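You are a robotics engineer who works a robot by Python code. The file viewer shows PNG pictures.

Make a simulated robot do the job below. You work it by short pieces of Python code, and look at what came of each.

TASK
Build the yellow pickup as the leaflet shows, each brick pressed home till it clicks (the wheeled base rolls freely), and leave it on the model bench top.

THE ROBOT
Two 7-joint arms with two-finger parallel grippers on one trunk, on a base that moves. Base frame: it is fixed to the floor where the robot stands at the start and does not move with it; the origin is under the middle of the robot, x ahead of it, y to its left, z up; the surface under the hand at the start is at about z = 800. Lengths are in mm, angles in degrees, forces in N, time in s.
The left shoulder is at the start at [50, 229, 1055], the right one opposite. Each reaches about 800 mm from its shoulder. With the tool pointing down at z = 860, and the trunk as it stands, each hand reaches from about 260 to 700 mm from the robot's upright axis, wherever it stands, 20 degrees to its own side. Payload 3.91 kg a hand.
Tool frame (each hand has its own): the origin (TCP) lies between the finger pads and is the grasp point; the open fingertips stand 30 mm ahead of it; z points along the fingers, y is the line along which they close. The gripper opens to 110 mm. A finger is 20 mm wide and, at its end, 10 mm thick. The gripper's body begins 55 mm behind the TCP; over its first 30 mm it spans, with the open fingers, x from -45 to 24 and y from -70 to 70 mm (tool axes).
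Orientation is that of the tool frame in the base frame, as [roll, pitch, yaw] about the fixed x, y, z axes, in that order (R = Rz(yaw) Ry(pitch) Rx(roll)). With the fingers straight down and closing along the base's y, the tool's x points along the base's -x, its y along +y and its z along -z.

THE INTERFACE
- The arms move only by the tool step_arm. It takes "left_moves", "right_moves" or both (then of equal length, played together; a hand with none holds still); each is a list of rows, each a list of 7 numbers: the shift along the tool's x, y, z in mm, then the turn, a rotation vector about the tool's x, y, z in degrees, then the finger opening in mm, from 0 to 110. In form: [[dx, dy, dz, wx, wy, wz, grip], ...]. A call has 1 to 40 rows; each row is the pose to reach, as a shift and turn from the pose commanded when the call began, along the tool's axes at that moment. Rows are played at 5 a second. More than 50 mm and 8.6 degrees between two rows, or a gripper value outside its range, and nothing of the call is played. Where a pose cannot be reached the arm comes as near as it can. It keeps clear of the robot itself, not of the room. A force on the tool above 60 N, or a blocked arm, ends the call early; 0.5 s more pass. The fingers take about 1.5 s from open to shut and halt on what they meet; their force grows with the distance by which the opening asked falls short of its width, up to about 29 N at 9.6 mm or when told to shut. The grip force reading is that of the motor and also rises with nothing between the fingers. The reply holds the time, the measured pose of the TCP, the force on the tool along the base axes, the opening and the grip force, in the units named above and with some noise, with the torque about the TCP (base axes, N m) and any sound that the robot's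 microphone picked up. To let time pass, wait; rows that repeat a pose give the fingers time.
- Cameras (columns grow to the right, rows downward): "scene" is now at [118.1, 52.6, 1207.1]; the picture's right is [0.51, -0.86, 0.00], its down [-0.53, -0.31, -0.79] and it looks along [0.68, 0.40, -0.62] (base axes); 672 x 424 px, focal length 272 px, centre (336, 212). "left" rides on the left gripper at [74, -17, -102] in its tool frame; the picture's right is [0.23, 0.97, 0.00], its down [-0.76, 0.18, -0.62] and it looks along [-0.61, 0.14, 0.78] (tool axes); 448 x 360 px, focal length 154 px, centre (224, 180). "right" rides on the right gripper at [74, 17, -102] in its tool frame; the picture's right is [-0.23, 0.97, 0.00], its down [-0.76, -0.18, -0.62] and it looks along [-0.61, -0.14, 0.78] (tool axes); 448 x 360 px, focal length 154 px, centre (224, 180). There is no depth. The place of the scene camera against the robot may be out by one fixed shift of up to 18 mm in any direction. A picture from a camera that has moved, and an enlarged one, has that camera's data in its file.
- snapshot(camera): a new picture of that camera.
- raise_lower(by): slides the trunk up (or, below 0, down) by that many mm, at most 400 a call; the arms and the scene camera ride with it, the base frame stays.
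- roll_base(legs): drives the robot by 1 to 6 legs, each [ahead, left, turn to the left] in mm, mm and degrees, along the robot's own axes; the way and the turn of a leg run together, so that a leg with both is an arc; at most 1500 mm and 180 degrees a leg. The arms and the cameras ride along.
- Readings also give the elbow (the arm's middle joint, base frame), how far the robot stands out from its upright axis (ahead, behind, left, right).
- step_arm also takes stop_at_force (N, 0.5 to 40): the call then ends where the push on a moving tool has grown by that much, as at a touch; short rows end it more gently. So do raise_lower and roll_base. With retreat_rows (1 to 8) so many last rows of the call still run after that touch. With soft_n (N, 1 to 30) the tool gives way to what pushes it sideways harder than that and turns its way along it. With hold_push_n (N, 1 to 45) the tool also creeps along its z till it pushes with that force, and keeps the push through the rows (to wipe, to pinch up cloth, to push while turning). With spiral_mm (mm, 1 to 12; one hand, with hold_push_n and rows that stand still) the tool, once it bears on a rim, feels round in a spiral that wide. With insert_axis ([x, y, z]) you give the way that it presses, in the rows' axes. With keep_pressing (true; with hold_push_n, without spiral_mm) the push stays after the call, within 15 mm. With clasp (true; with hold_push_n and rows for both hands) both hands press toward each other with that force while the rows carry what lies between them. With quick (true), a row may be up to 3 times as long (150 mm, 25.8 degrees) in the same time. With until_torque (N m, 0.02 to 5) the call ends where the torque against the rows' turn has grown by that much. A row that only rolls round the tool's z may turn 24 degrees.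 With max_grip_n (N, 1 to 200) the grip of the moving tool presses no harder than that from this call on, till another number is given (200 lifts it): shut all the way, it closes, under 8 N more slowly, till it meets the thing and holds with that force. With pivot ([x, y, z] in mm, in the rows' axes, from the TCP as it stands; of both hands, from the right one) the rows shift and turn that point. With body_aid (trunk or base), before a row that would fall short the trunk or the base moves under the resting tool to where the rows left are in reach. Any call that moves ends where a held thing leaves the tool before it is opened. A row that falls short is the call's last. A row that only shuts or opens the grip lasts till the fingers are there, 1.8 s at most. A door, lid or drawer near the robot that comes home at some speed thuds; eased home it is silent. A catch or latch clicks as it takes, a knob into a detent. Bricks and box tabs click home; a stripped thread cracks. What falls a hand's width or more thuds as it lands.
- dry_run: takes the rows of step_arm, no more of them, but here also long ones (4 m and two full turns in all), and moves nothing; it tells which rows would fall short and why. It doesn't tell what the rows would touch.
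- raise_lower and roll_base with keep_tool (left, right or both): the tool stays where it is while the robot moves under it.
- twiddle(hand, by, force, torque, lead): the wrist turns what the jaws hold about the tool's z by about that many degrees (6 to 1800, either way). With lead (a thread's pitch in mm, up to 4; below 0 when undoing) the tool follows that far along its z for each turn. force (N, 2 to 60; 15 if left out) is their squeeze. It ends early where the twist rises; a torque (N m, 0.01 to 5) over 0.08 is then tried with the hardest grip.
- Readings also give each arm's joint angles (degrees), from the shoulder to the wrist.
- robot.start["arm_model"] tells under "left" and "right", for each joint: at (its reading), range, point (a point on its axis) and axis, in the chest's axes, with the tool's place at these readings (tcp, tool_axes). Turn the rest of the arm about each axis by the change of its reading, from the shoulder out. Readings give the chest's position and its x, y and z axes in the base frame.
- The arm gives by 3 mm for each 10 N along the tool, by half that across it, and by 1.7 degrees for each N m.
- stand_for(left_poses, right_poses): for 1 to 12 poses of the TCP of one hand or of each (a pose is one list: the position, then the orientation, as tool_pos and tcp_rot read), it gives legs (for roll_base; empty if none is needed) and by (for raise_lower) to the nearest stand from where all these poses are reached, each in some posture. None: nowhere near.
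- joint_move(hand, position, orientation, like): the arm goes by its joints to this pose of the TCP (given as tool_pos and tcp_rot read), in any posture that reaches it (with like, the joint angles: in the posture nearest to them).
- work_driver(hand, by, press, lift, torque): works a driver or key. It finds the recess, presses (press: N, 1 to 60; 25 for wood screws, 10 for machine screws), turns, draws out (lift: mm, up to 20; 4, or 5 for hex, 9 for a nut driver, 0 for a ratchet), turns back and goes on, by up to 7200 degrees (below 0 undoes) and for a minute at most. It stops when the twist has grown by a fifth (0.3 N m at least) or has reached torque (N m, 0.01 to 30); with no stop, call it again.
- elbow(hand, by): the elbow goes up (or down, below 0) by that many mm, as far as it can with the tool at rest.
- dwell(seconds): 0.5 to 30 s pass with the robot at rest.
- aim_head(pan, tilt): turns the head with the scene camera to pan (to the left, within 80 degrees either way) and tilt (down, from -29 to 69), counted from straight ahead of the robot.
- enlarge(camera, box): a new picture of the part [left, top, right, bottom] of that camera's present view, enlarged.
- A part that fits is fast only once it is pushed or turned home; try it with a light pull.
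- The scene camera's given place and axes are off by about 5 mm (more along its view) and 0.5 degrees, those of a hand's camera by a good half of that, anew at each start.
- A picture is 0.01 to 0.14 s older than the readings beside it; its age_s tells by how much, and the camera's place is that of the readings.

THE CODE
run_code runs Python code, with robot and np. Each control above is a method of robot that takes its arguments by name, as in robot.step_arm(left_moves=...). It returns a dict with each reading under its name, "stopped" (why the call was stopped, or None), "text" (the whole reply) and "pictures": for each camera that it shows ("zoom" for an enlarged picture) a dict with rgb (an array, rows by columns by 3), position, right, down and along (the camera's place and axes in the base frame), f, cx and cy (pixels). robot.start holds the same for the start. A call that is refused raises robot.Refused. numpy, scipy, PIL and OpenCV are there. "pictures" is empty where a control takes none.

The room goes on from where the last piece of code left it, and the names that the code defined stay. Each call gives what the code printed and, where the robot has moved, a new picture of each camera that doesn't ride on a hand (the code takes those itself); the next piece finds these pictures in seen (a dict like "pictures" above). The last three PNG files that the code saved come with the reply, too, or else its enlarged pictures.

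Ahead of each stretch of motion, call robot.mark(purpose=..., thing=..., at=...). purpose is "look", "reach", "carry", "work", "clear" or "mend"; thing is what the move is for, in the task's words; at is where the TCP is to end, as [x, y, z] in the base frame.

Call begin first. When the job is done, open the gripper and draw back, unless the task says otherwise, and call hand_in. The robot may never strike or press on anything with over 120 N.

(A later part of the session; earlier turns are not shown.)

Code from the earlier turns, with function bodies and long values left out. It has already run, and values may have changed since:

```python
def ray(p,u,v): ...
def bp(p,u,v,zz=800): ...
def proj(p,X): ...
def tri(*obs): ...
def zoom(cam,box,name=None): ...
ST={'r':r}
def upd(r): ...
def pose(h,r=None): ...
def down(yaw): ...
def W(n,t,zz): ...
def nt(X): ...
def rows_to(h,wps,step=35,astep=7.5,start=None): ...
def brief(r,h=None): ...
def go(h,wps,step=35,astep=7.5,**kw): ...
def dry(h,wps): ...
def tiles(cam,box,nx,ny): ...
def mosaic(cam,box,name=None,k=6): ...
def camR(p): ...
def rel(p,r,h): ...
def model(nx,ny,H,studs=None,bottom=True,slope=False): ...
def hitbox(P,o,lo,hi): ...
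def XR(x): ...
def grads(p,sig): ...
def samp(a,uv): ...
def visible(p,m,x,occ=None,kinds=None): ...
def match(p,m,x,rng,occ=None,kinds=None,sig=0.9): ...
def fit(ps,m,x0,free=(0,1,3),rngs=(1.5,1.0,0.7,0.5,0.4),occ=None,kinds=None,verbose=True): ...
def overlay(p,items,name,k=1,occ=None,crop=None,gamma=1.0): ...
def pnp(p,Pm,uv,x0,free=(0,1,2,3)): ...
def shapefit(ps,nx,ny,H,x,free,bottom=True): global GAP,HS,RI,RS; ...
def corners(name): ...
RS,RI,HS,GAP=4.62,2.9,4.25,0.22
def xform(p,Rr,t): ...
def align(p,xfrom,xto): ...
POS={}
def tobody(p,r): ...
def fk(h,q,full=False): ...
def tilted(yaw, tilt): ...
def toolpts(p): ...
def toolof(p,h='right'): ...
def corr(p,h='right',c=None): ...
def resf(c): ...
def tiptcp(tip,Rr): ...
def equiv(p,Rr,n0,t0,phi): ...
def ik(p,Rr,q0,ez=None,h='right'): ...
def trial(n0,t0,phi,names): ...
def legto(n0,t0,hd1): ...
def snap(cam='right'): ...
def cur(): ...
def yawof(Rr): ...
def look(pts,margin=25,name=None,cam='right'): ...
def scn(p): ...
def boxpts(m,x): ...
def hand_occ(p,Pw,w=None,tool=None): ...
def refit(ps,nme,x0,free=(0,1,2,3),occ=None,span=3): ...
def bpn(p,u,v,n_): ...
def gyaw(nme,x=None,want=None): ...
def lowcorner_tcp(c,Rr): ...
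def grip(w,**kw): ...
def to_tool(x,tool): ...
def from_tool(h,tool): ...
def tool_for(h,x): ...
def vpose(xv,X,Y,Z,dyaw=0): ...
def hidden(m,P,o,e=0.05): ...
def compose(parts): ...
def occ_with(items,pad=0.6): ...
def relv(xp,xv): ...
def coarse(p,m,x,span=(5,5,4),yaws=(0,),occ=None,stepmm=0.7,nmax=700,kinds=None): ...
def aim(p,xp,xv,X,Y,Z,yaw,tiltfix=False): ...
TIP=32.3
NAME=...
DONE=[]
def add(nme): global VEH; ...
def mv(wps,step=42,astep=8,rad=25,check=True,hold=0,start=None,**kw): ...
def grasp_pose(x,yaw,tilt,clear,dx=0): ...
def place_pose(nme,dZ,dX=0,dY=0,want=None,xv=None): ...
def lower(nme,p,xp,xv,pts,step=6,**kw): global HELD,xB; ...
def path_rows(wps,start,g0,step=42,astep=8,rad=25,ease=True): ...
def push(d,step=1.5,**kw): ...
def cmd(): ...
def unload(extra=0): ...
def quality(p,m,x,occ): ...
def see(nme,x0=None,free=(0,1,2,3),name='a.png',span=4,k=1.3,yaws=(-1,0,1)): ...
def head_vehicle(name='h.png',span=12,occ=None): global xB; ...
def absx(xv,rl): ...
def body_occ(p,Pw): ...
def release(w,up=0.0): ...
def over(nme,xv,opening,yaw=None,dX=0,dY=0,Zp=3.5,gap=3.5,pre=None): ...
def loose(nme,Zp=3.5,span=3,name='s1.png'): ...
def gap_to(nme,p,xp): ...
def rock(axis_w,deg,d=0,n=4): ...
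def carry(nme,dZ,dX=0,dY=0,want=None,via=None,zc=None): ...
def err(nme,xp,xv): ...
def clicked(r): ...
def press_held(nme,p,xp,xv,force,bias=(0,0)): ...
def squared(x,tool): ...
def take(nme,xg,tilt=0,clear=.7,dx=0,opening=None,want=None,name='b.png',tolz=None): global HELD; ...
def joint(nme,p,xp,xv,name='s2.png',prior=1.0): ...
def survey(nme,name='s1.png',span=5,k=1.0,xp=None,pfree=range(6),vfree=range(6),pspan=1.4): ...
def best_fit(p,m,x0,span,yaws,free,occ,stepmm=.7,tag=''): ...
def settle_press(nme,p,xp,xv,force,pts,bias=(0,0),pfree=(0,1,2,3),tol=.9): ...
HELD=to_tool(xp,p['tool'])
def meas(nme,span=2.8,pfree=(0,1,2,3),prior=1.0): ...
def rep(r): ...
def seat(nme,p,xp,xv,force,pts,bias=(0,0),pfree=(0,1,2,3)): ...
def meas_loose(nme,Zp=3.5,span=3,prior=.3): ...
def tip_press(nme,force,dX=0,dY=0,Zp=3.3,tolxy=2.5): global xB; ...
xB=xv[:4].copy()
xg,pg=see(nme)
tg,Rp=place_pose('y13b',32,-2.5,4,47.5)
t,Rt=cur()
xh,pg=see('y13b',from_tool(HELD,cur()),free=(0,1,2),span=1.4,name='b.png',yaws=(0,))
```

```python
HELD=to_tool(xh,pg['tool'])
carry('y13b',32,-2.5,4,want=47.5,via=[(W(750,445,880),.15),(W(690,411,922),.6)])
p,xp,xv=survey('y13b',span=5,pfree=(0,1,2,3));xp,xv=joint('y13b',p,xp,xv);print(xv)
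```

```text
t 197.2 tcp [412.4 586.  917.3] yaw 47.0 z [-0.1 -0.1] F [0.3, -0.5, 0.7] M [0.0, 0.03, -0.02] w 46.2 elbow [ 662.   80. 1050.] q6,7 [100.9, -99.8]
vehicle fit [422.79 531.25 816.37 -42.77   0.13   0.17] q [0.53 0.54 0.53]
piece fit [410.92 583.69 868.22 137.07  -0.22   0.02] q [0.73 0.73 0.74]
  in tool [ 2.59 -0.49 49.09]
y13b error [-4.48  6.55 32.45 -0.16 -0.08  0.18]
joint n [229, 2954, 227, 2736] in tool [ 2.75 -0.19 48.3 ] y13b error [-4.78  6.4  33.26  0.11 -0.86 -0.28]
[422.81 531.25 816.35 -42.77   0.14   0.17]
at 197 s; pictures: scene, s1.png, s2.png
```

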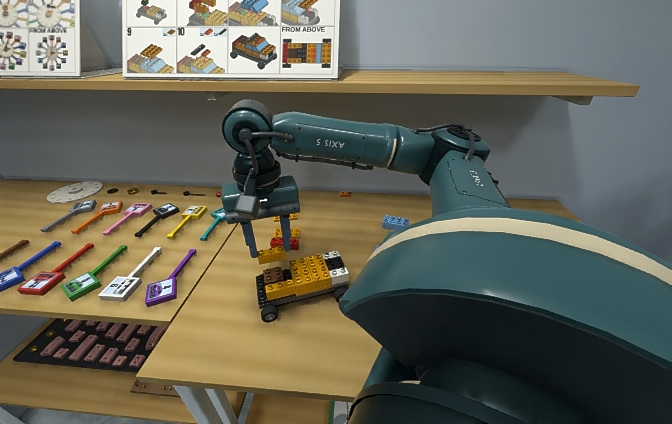

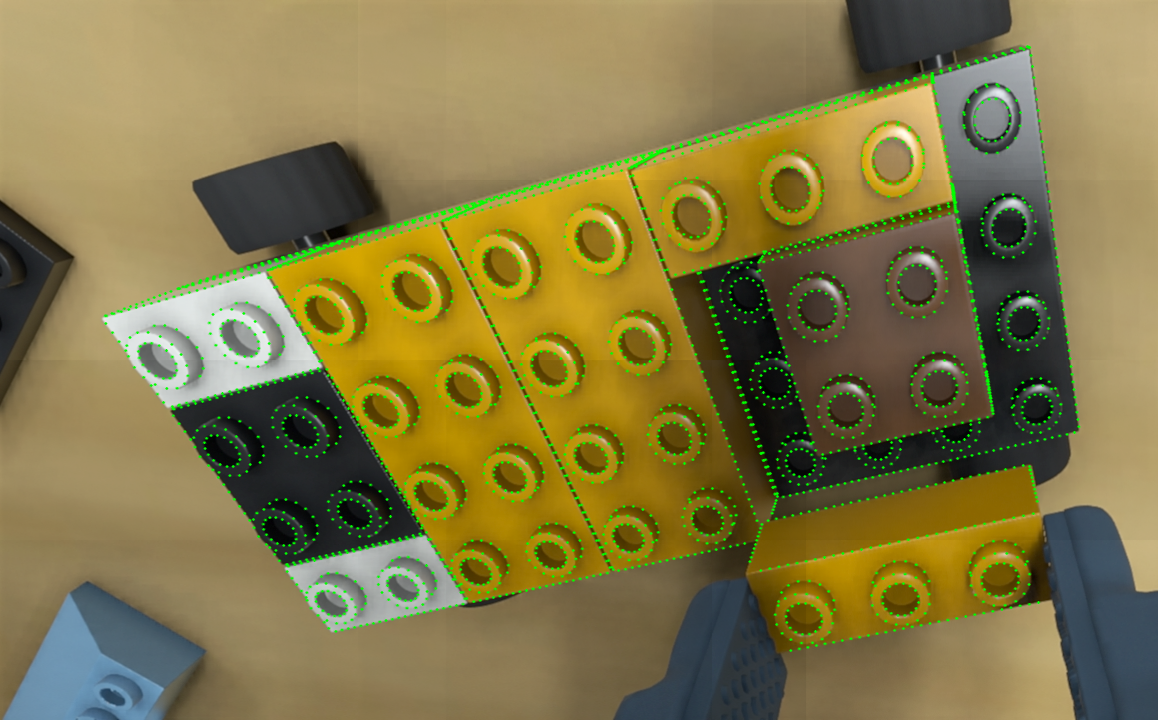

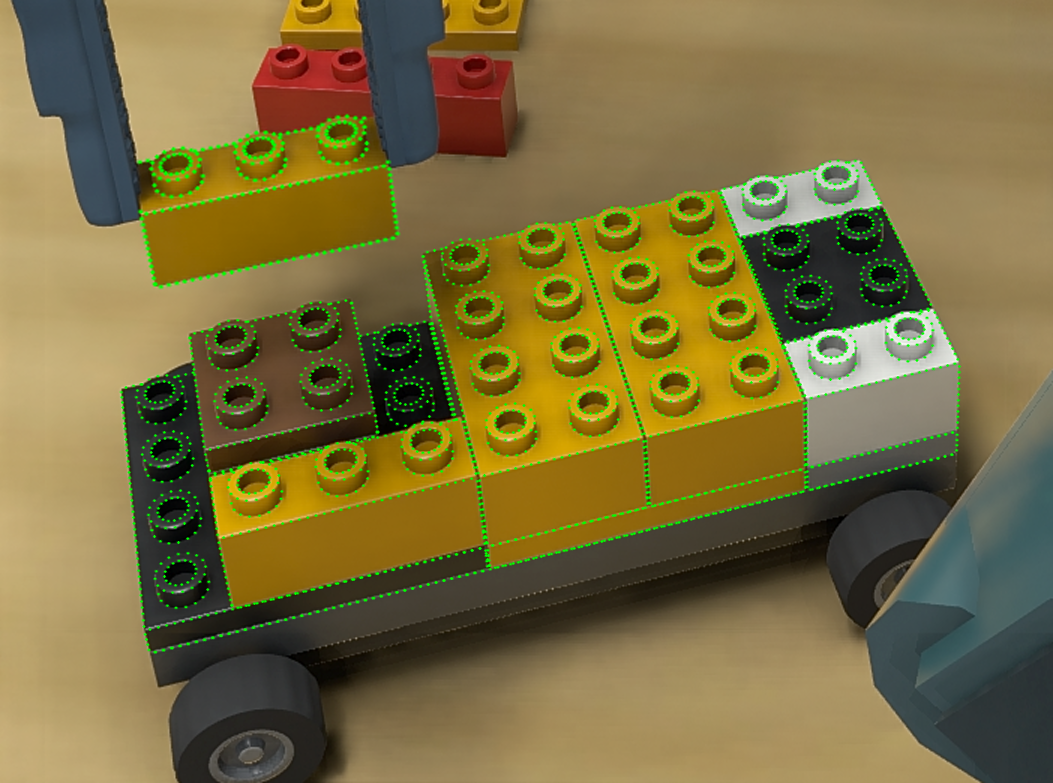

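```python
lower('y13b',p,xp,xv,[(-1.4,2.2,25),(-1.1,1.2,17),(-.6,.6,11)],step=6,hold=1)
p,xp,xv=meas('y13b')
```

```text
t 198.7 tcp [412.3 579.1 894.6] yaw 46.9 z [-0.  -0.2] F [0.1, 0.0, -0.2] M [0.01, -0.01, 0.01] w 46.2 elbow [ 660.   70. 1046.] q6,7 [97.4, -99.5]
    y13b hand [-0.81  1.16 10.86  0.06] joint [-0.83  1.07 10.76  0.24 -0.45 -0.4 ] q 0.78 in tool [ 2.82 -0.13 48.38]
at 199 s; pictures: scene, s1.png, s2.png
```

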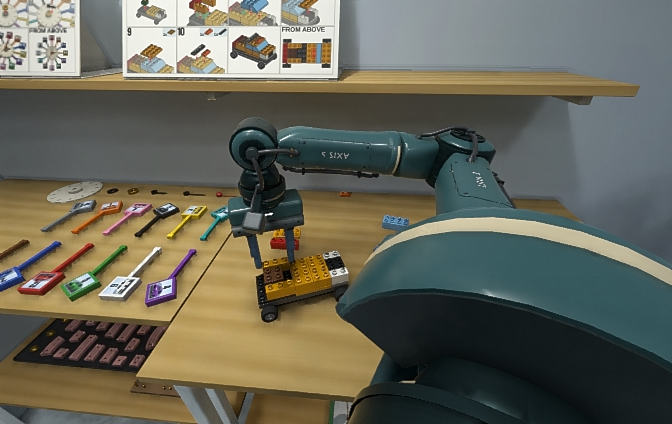

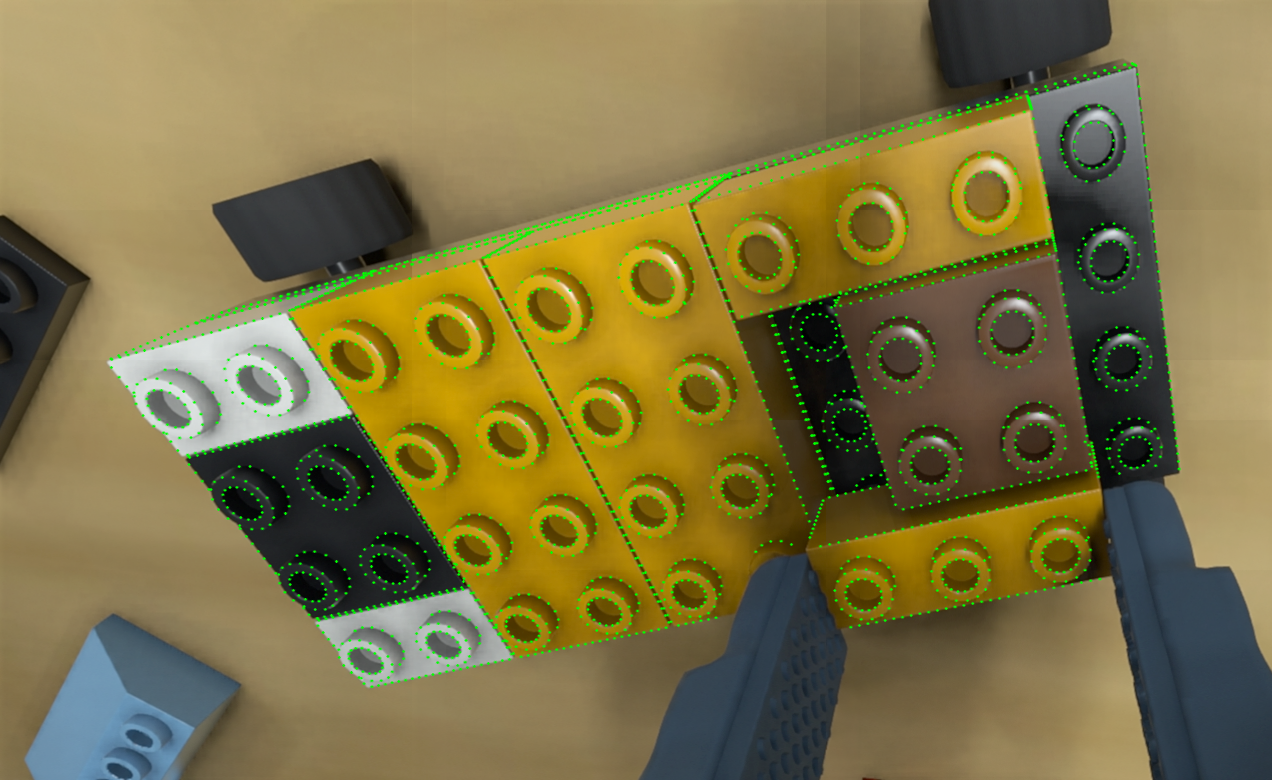

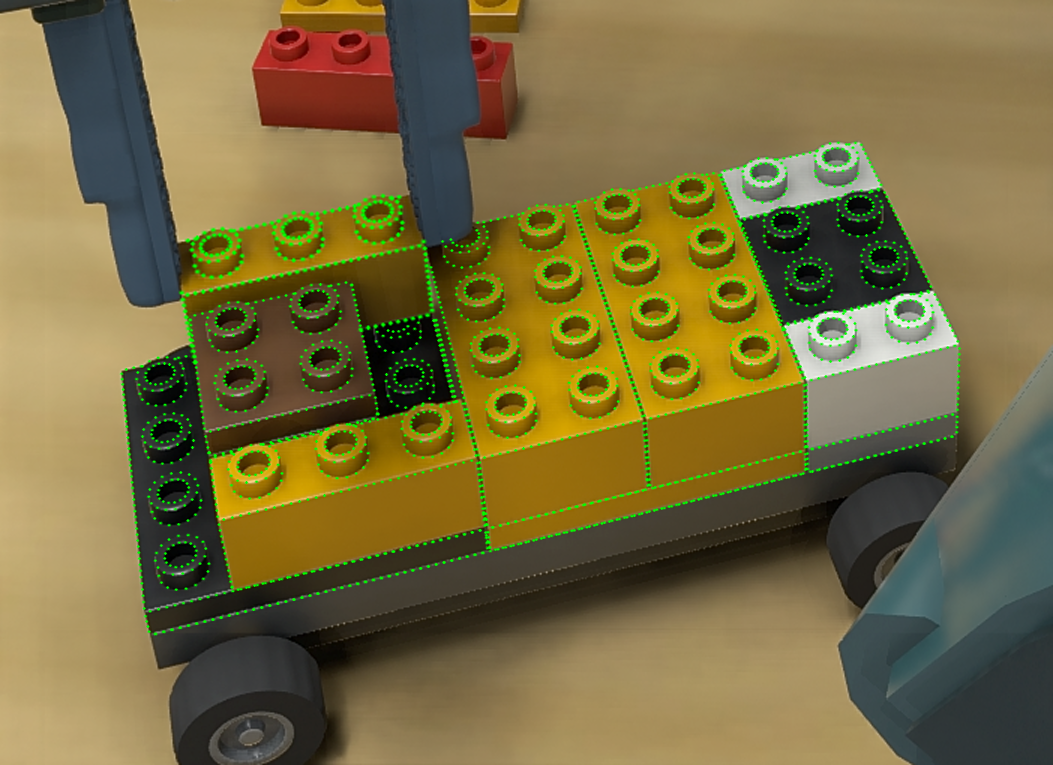

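```python
lower('y13b',p,xp,xv,[(-.1,.1,8.6)],step=1.5,hold=1)
p,xp,xv=meas('y13b',2.1)
```

```text
t 199.4 tcp [410.9 578.9 893.6] yaw 47.0 z [-0.1 -0.1] F [-0.7, 0.1, 0.1] M [-0.02, 0.0, -0.03] w 46.2 elbow [ 658.   69. 1046.] q6,7 [97.0, -99.4]
    y13b hand [-0.53 -0.14  9.12  0.18] joint [-0.55 -0.1   9.02  0.32 -0.43 -0.51] q 0.79 in tool [ 2.84 -0.09 48.35]
at 199 s; pictures: scene, s1.png, s2.png
```

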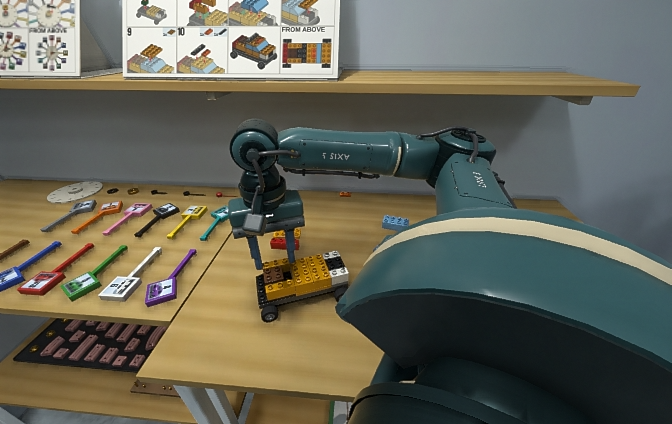

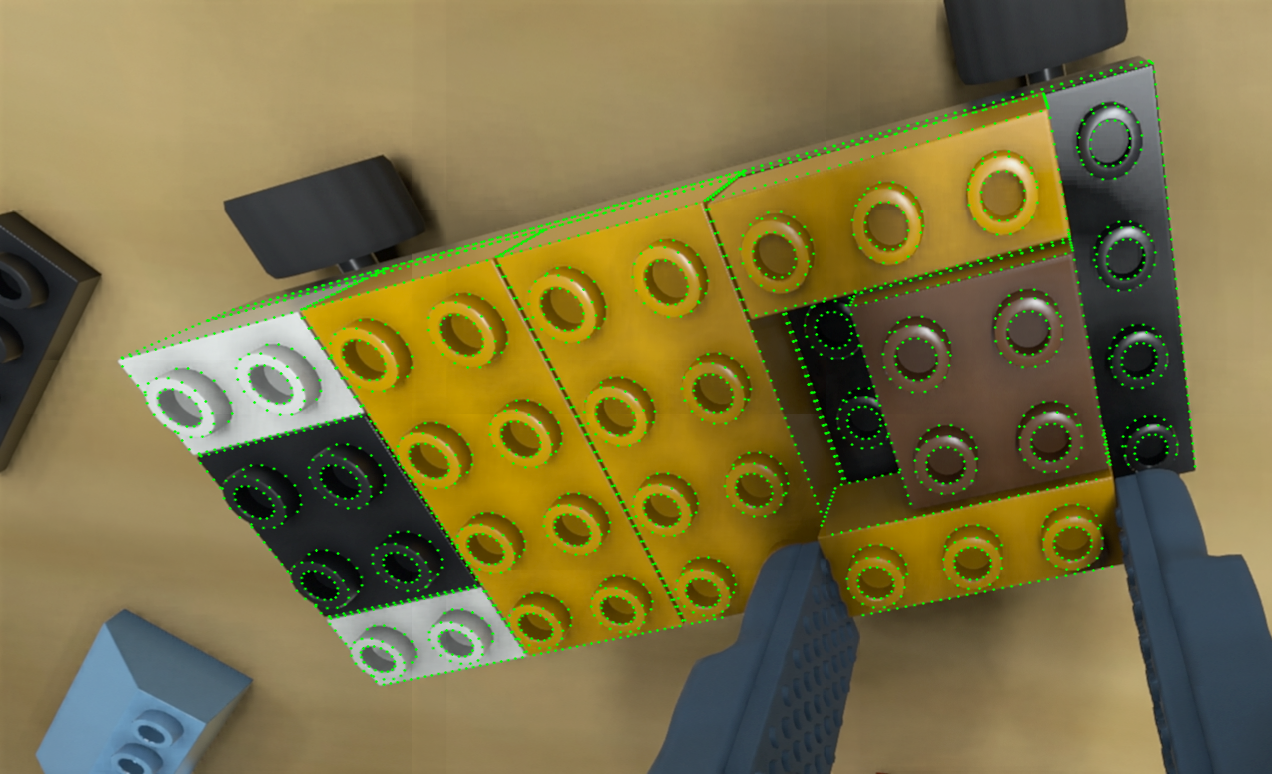

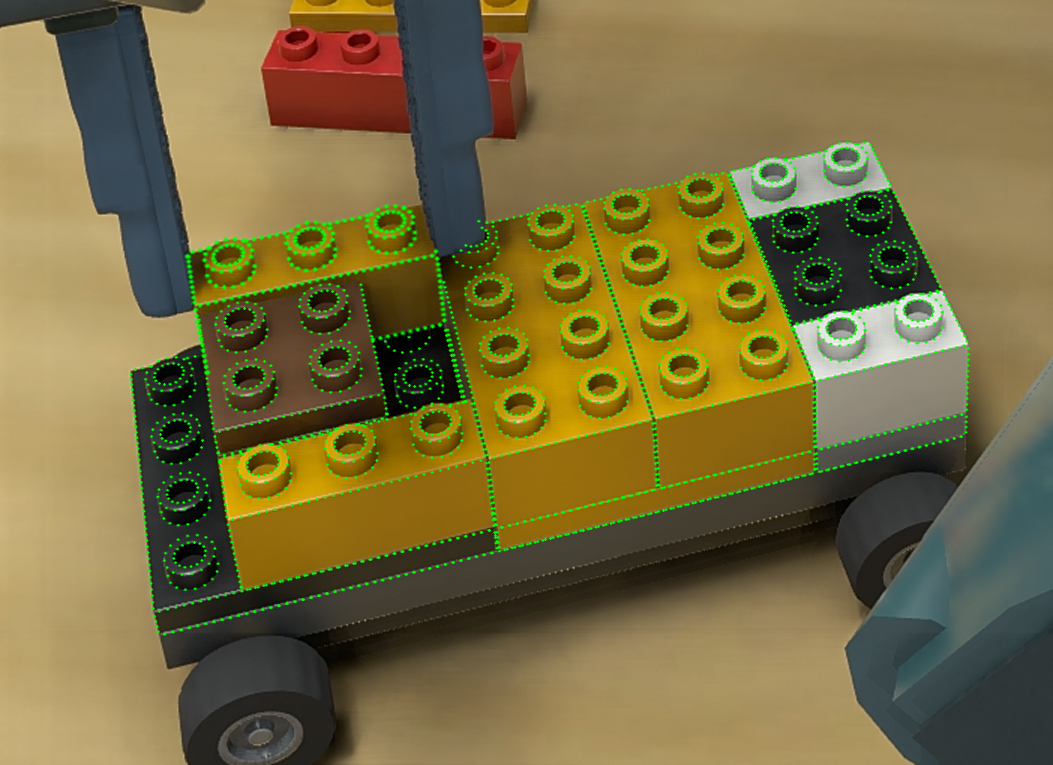

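```python
lower('y13b',p,xp,xv,[(0.05,.1,8.1)],step=1.5,hold=1)
p,xp,xv=meas('y13b',2.1)
```

```text
t 199.9 tcp [410.9 577.3 892. ] yaw 46.5 z [-0.1 -0.1] F [-0.1, -0.6, 0.7] M [0.02, -0.05, 0.0] w 46.2 elbow [ 661.   70. 1046.] q6,7 [96.8, -99.0]
    y13b hand [-0.07 -0.22  8.14 -0.31] joint [ 0.04 -0.11  7.96 -0.38 -0.54 -0.34] q 0.77 in tool [ 2.79 -0.19 48.4 ]
at 200 s; pictures: scene, s1.png, s2.png
```

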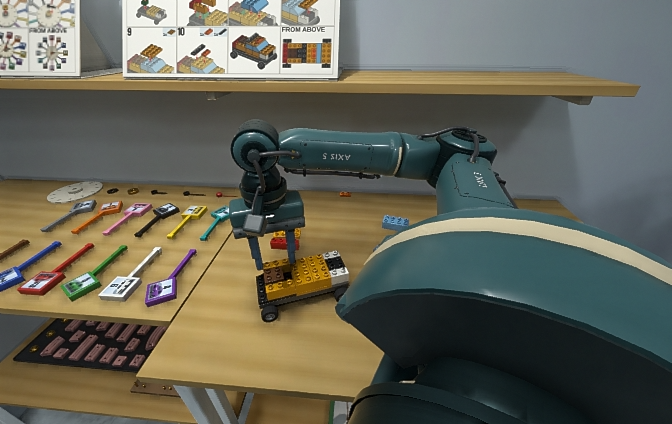

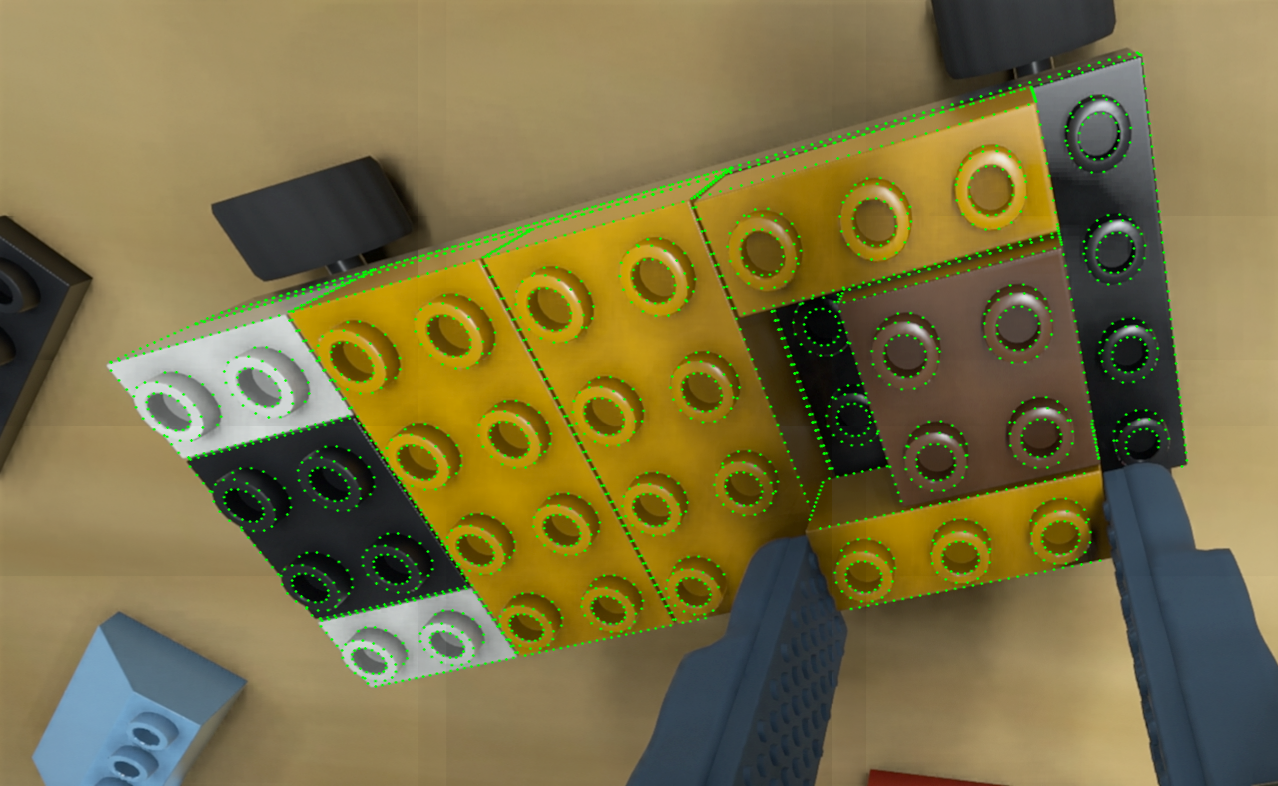

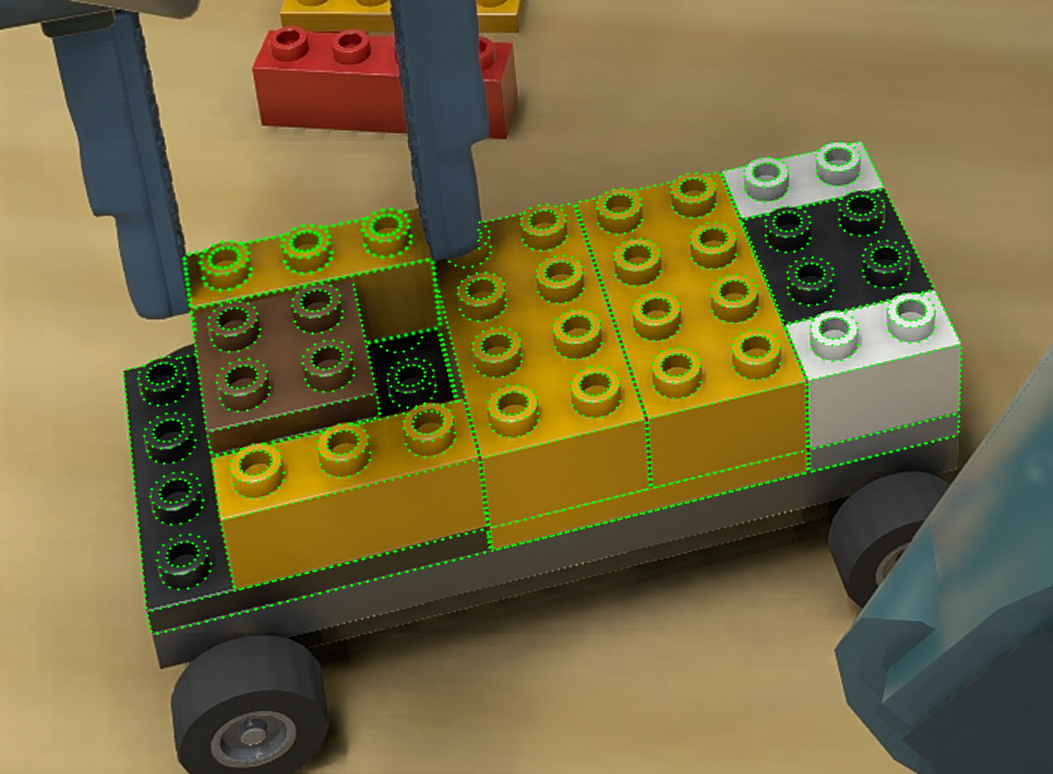

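```python
xB=xv[:4].copy()
grip(53)
p,xp,xv=meas_loose('y13b')
```

```text
t 200.5 tcp [410.9 577.2 892. ] yaw 46.5 z [-0.  -0.1] F [0.2, -0.3, 0.9] M [0.02, 0.0, -0.05] w 53.8 elbow [ 661.   70. 1046.] q6,7 [96.8, -99.0]
    y13b hand [-2.15 -0.11  3.48  0.66 -0.98 -0.42] joint [-1.87  0.09  3.6   0.37 -1.51  0.49] q 0.28
at 201 s; pictures: scene, s1.png, s2.png
```

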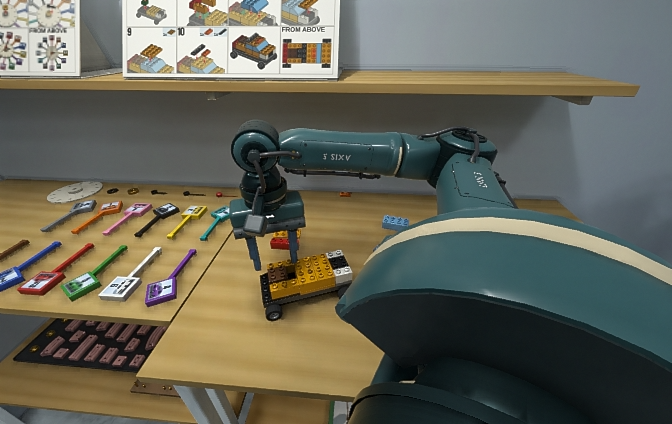

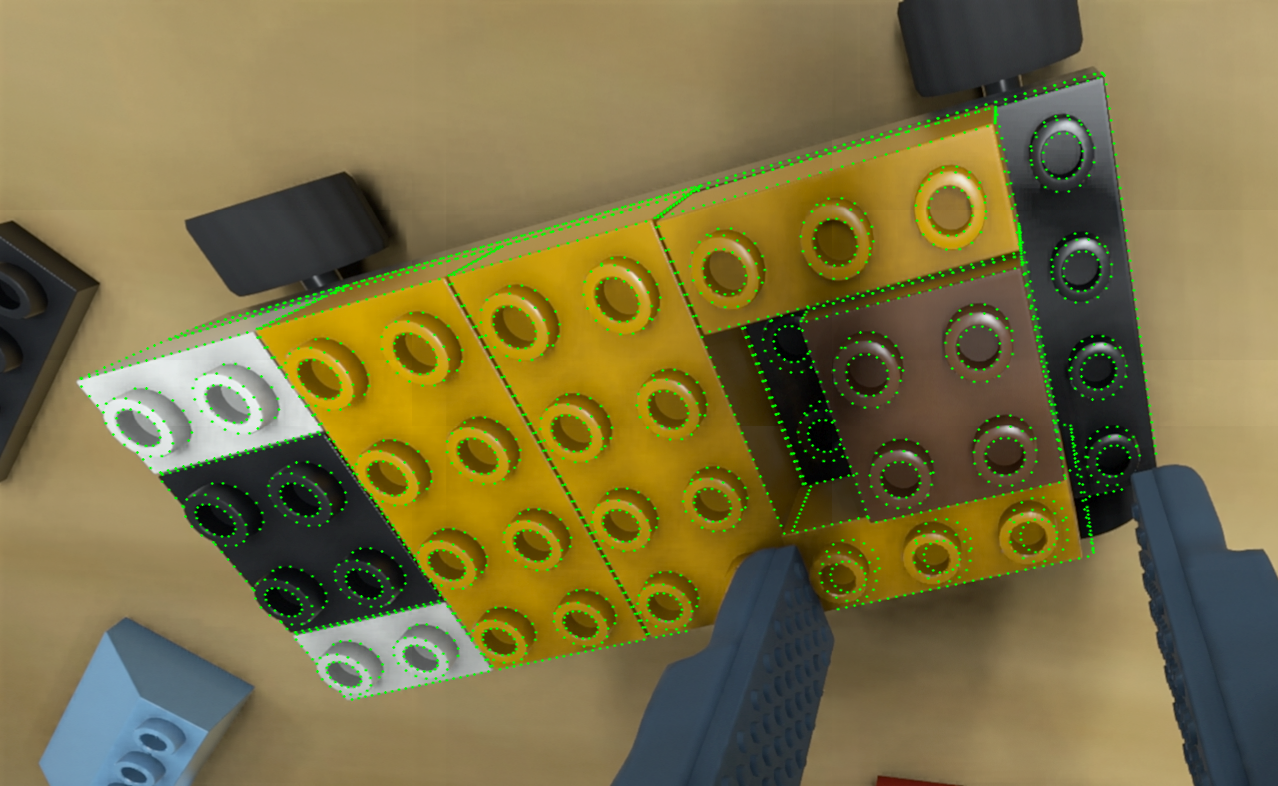

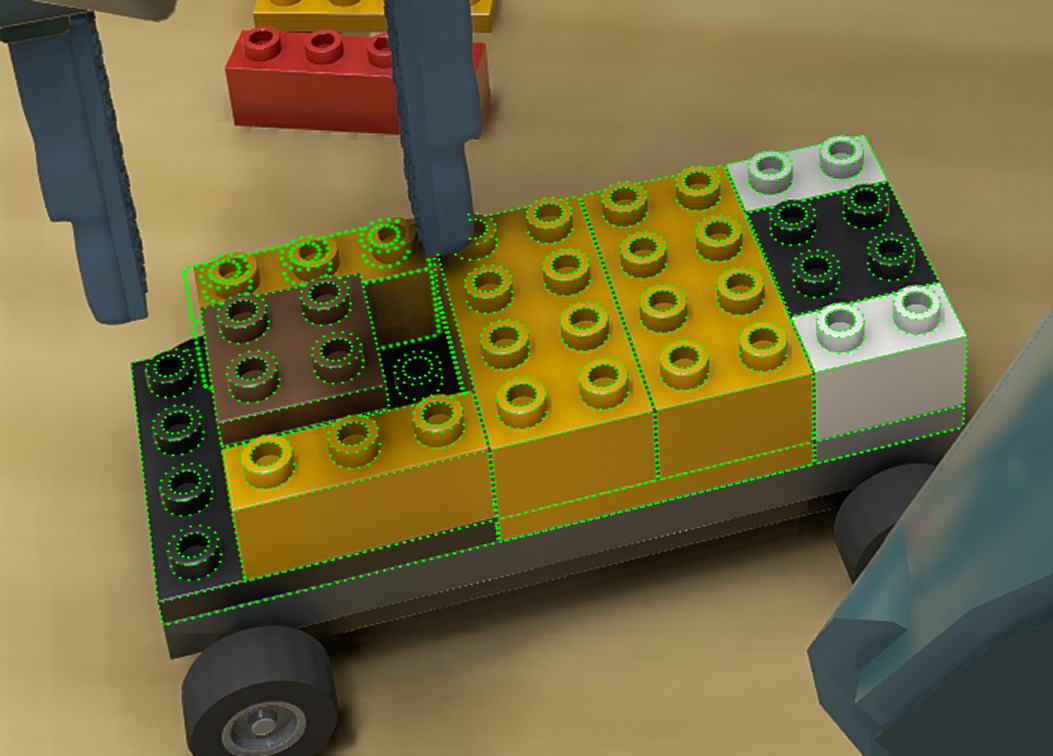

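```python
print(xv,xB);xB=xv[:4].copy()
p,xp,xv=meas_loose('y13b');xB=xv[:4].copy();print(xv)
```

```text
[426.89 526.1  816.6  -42.8    0.13   0.19] [422.15 530.55 816.31 -42.78]
    y13b hand [-0.2  -0.01  3.76  0.08 -1.11  0.34] joint [-0.15  0.08  3.52  0.2  -1.01  0.28] q 0.72
[426.88 526.11 816.6  -42.8    0.14   0.19]
at 201 s; pictures: s1.png, s2.png
```

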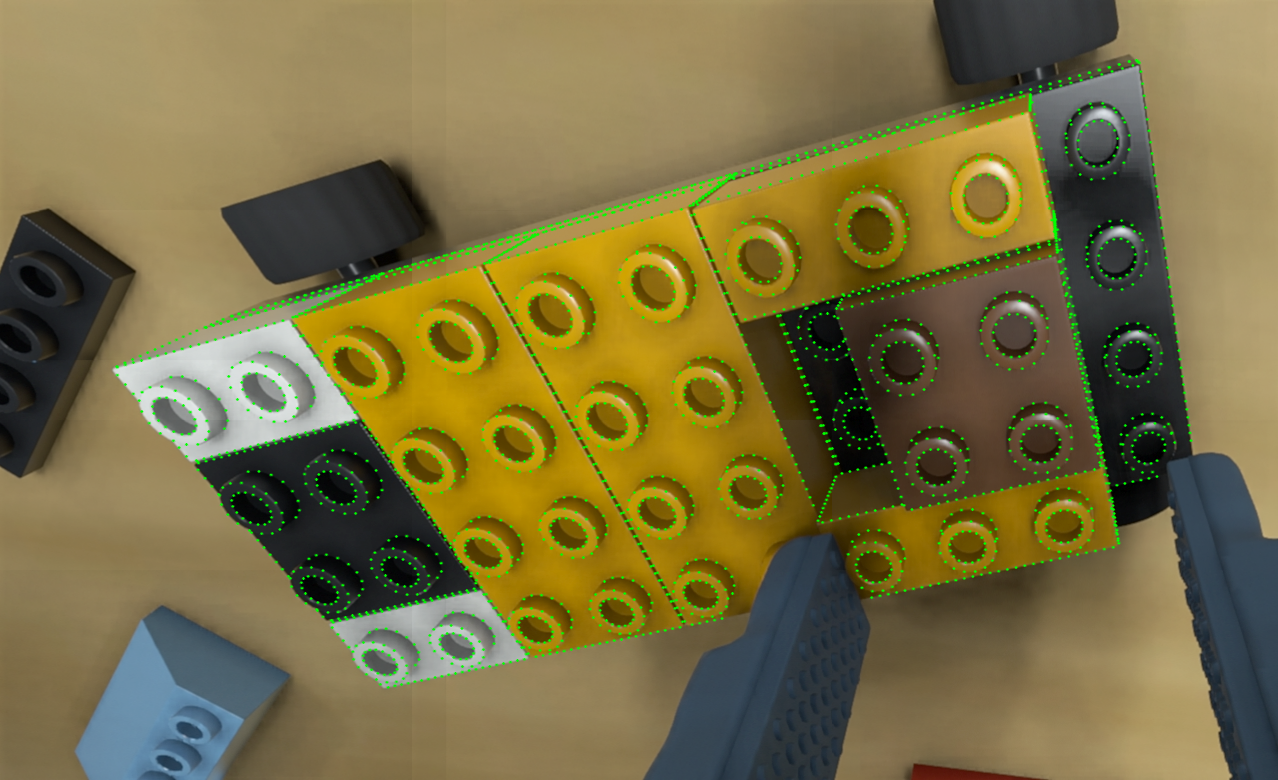

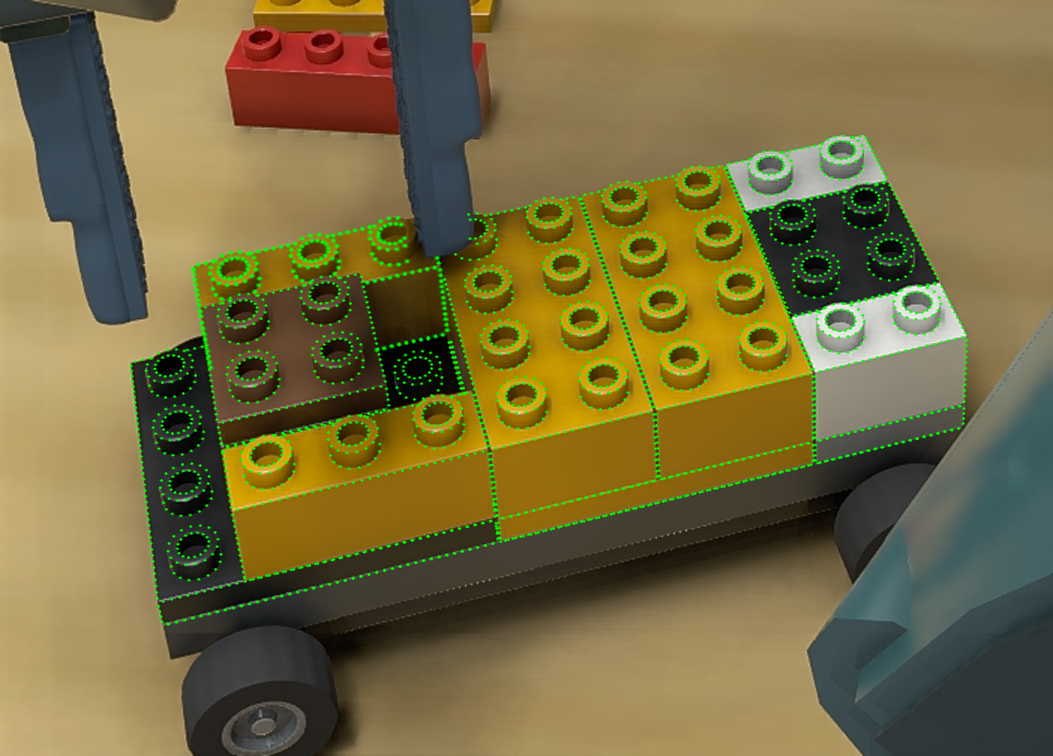

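```python
robot.mark(purpose='work',thing=NAME['y13b'],at=vpose(xB,-40,28,6.4+19.2+4.25+TIP)[:3].tolist())
over('y13b',xB,22,yaw=xB[3]+90,dY=4,Zp=3.5)
p,xp,xv=tip_press('y13b',13,dY=4,Zp=3.5)
print([l for l in ST['r']['text'].split('\n') if 'heard' in l])
```

```text
t 201.8 tcp [418.3 573.4 900. ] yaw 47.0 z [-0.1 -0.2] F [0.3, -0.2, -0.6] M [-0.02, 0.01, 0.01] w 21.9 elbow [ 659.   66. 1048.] q6,7 [97.8, -100.5]
    y13b hand [ 5.74  1.45  9.5  -1.96 -0.71 -0.77] joint [ 6.49  1.78  9.22 -3.05 -0.7   1.23] q 0.25
    aim in tool [ 0.22  4.62 67.11] gap 11.1
NOT PRESSED
[]
at 202 s; pictures: scene, s1.png, s2.png
```

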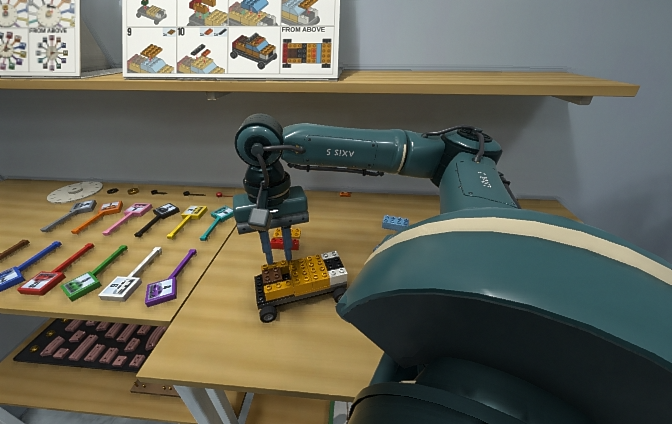

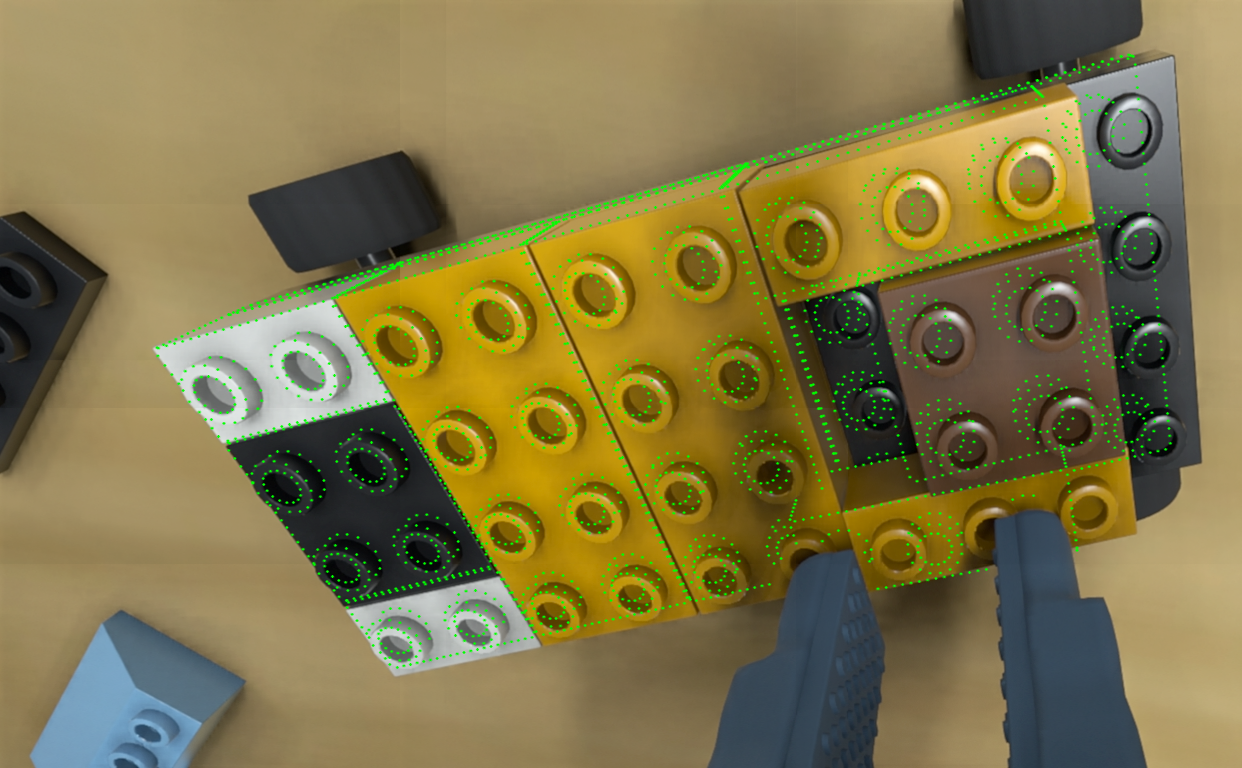

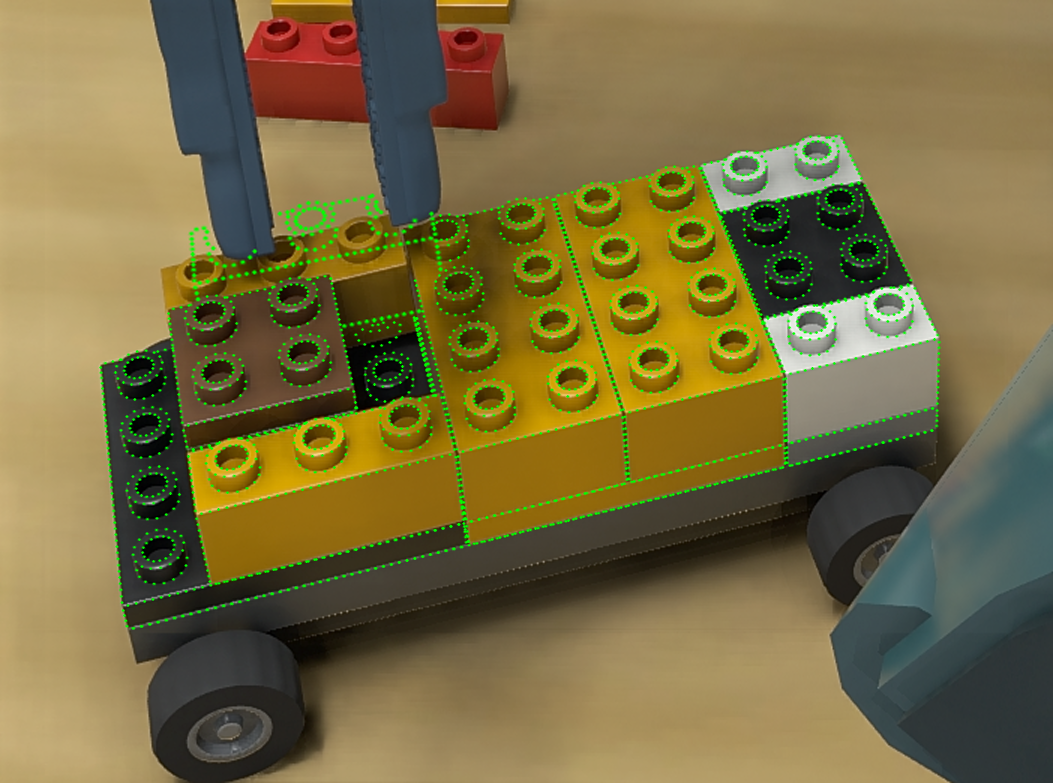

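```python
xB=np.r_[vpose(xB,-7.5,0,-12.8)[:2],816.5,-42.8]
p,xp,xv=meas_loose('y13b',3.5,span=4);xB=xv[:4].copy();print(xv)
p,xp,xv=meas_loose('y13b',3.5,span=2);xB=xv[:4].copy();print(xv)
print(to_tool(np.r_[vpose(xv,-40,28,6.4+3.5),0,0],p['tool'])[0])
```

```text
y13b hand [-0.36 -0.02  4.08  0.43 -1.    1.17] joint [-0.05  0.08  3.98  0.09 -1.16  1.96] q 0.76
[421.41 532.04 817.3  -42.9    0.13   0.19]
    y13b hand [-0.41 -0.07  4.16  0.5  -0.99  1.04] joint [-0.1   0.08  3.97  0.18 -1.12  1.83] q 0.76
[421.41 532.04 817.31 -42.89   0.13   0.2 ]
[ 0.    9.59 59.96]
at 202 s; pictures: s1.png, s2.png
```

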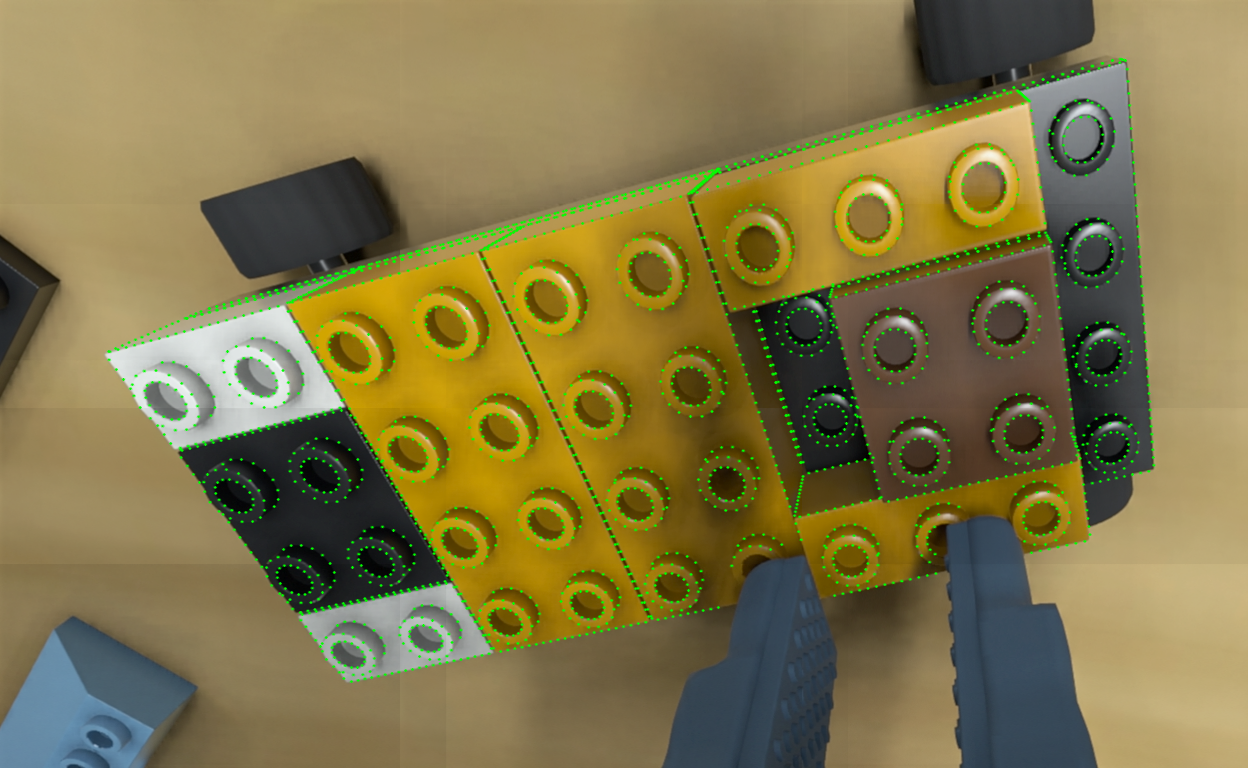

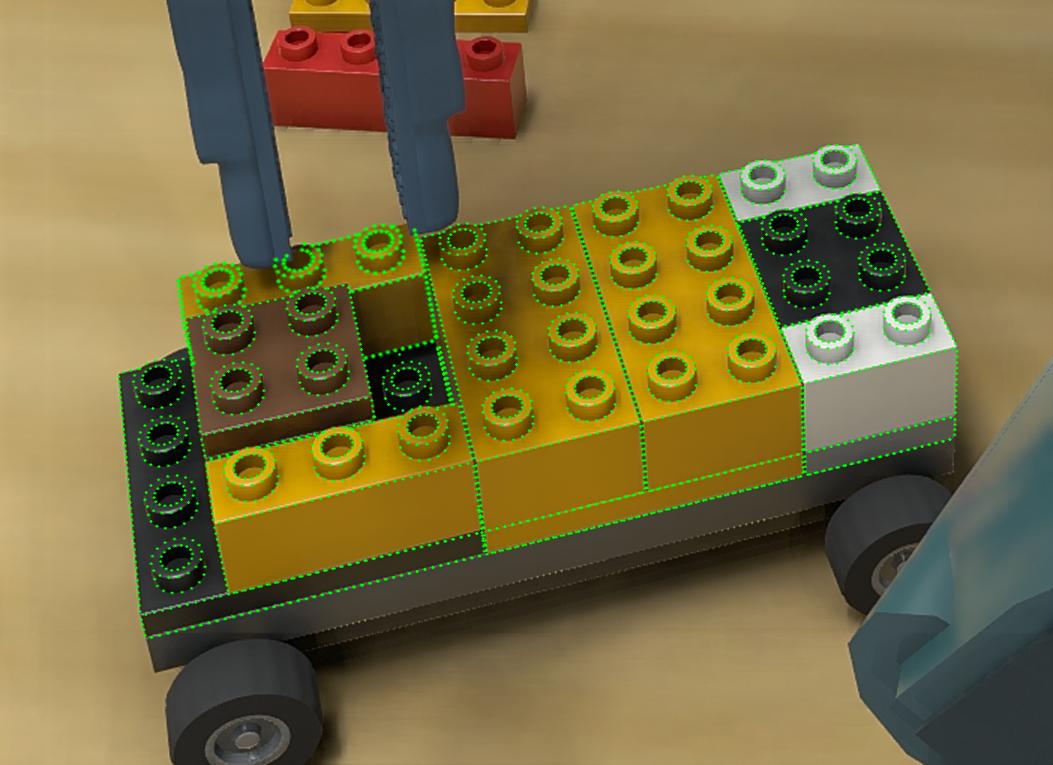

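```python
t,Rt=cur()
tl=to_tool(np.r_[vpose(xv,-40,28,6.4+3.5),0,0],p['tool'])[0];g_=tl[2]-19.2-HS-TIP-.3
c=t+Rt.apply([tl[0],tl[1],0])
r=mv([(c-[0,0,.5],Rt,22)],step=5,hold=1)
p,xp,xv=tip_press('y13b',13,dY=4,Zp=3.5)
print([l for l in ST['r']['text'].split('\n') if 'heard' in l])
```

```text
t 202.9 tcp [410.  580.  899.1] yaw 47.0 z [-0.1 -0.1] F [-0.1, -0.1, 0.2] M [0.0, -0.02, 0.02] w 21.9 elbow [ 659.   75. 1046.] q6,7 [98.0, -99.1]
    y13b hand [-0.39 -0.15  4.38  0.53 -0.96  1.23] joint [-0.09  0.1   3.95  0.16 -1.07  1.91] q 0.74
    aim in tool [-1.09  0.21 58.77] gap 2.7
t 204.2 tcp [410.2 581.1 891.9] yaw 46.9 z [-0.   0.2] F [-0.1, 0.7, 12.4] M [-0.02, -0.01, -0.03] w 21.9 elbow [ 660.   73. 1045.] q6,7 [96.7, -99.6]
  >>> ['heard: click']
    y13b hand [-0.75 -0.17  0.59  0.53 -0.31 -1.62] joint [-0.52 -0.13  0.18  0.72 -0.01 -1.19] q 0.60
    tips over seated studs by 0.13
['heard: click']
at 204 s; pictures: scene, s1.png, s2.png
```

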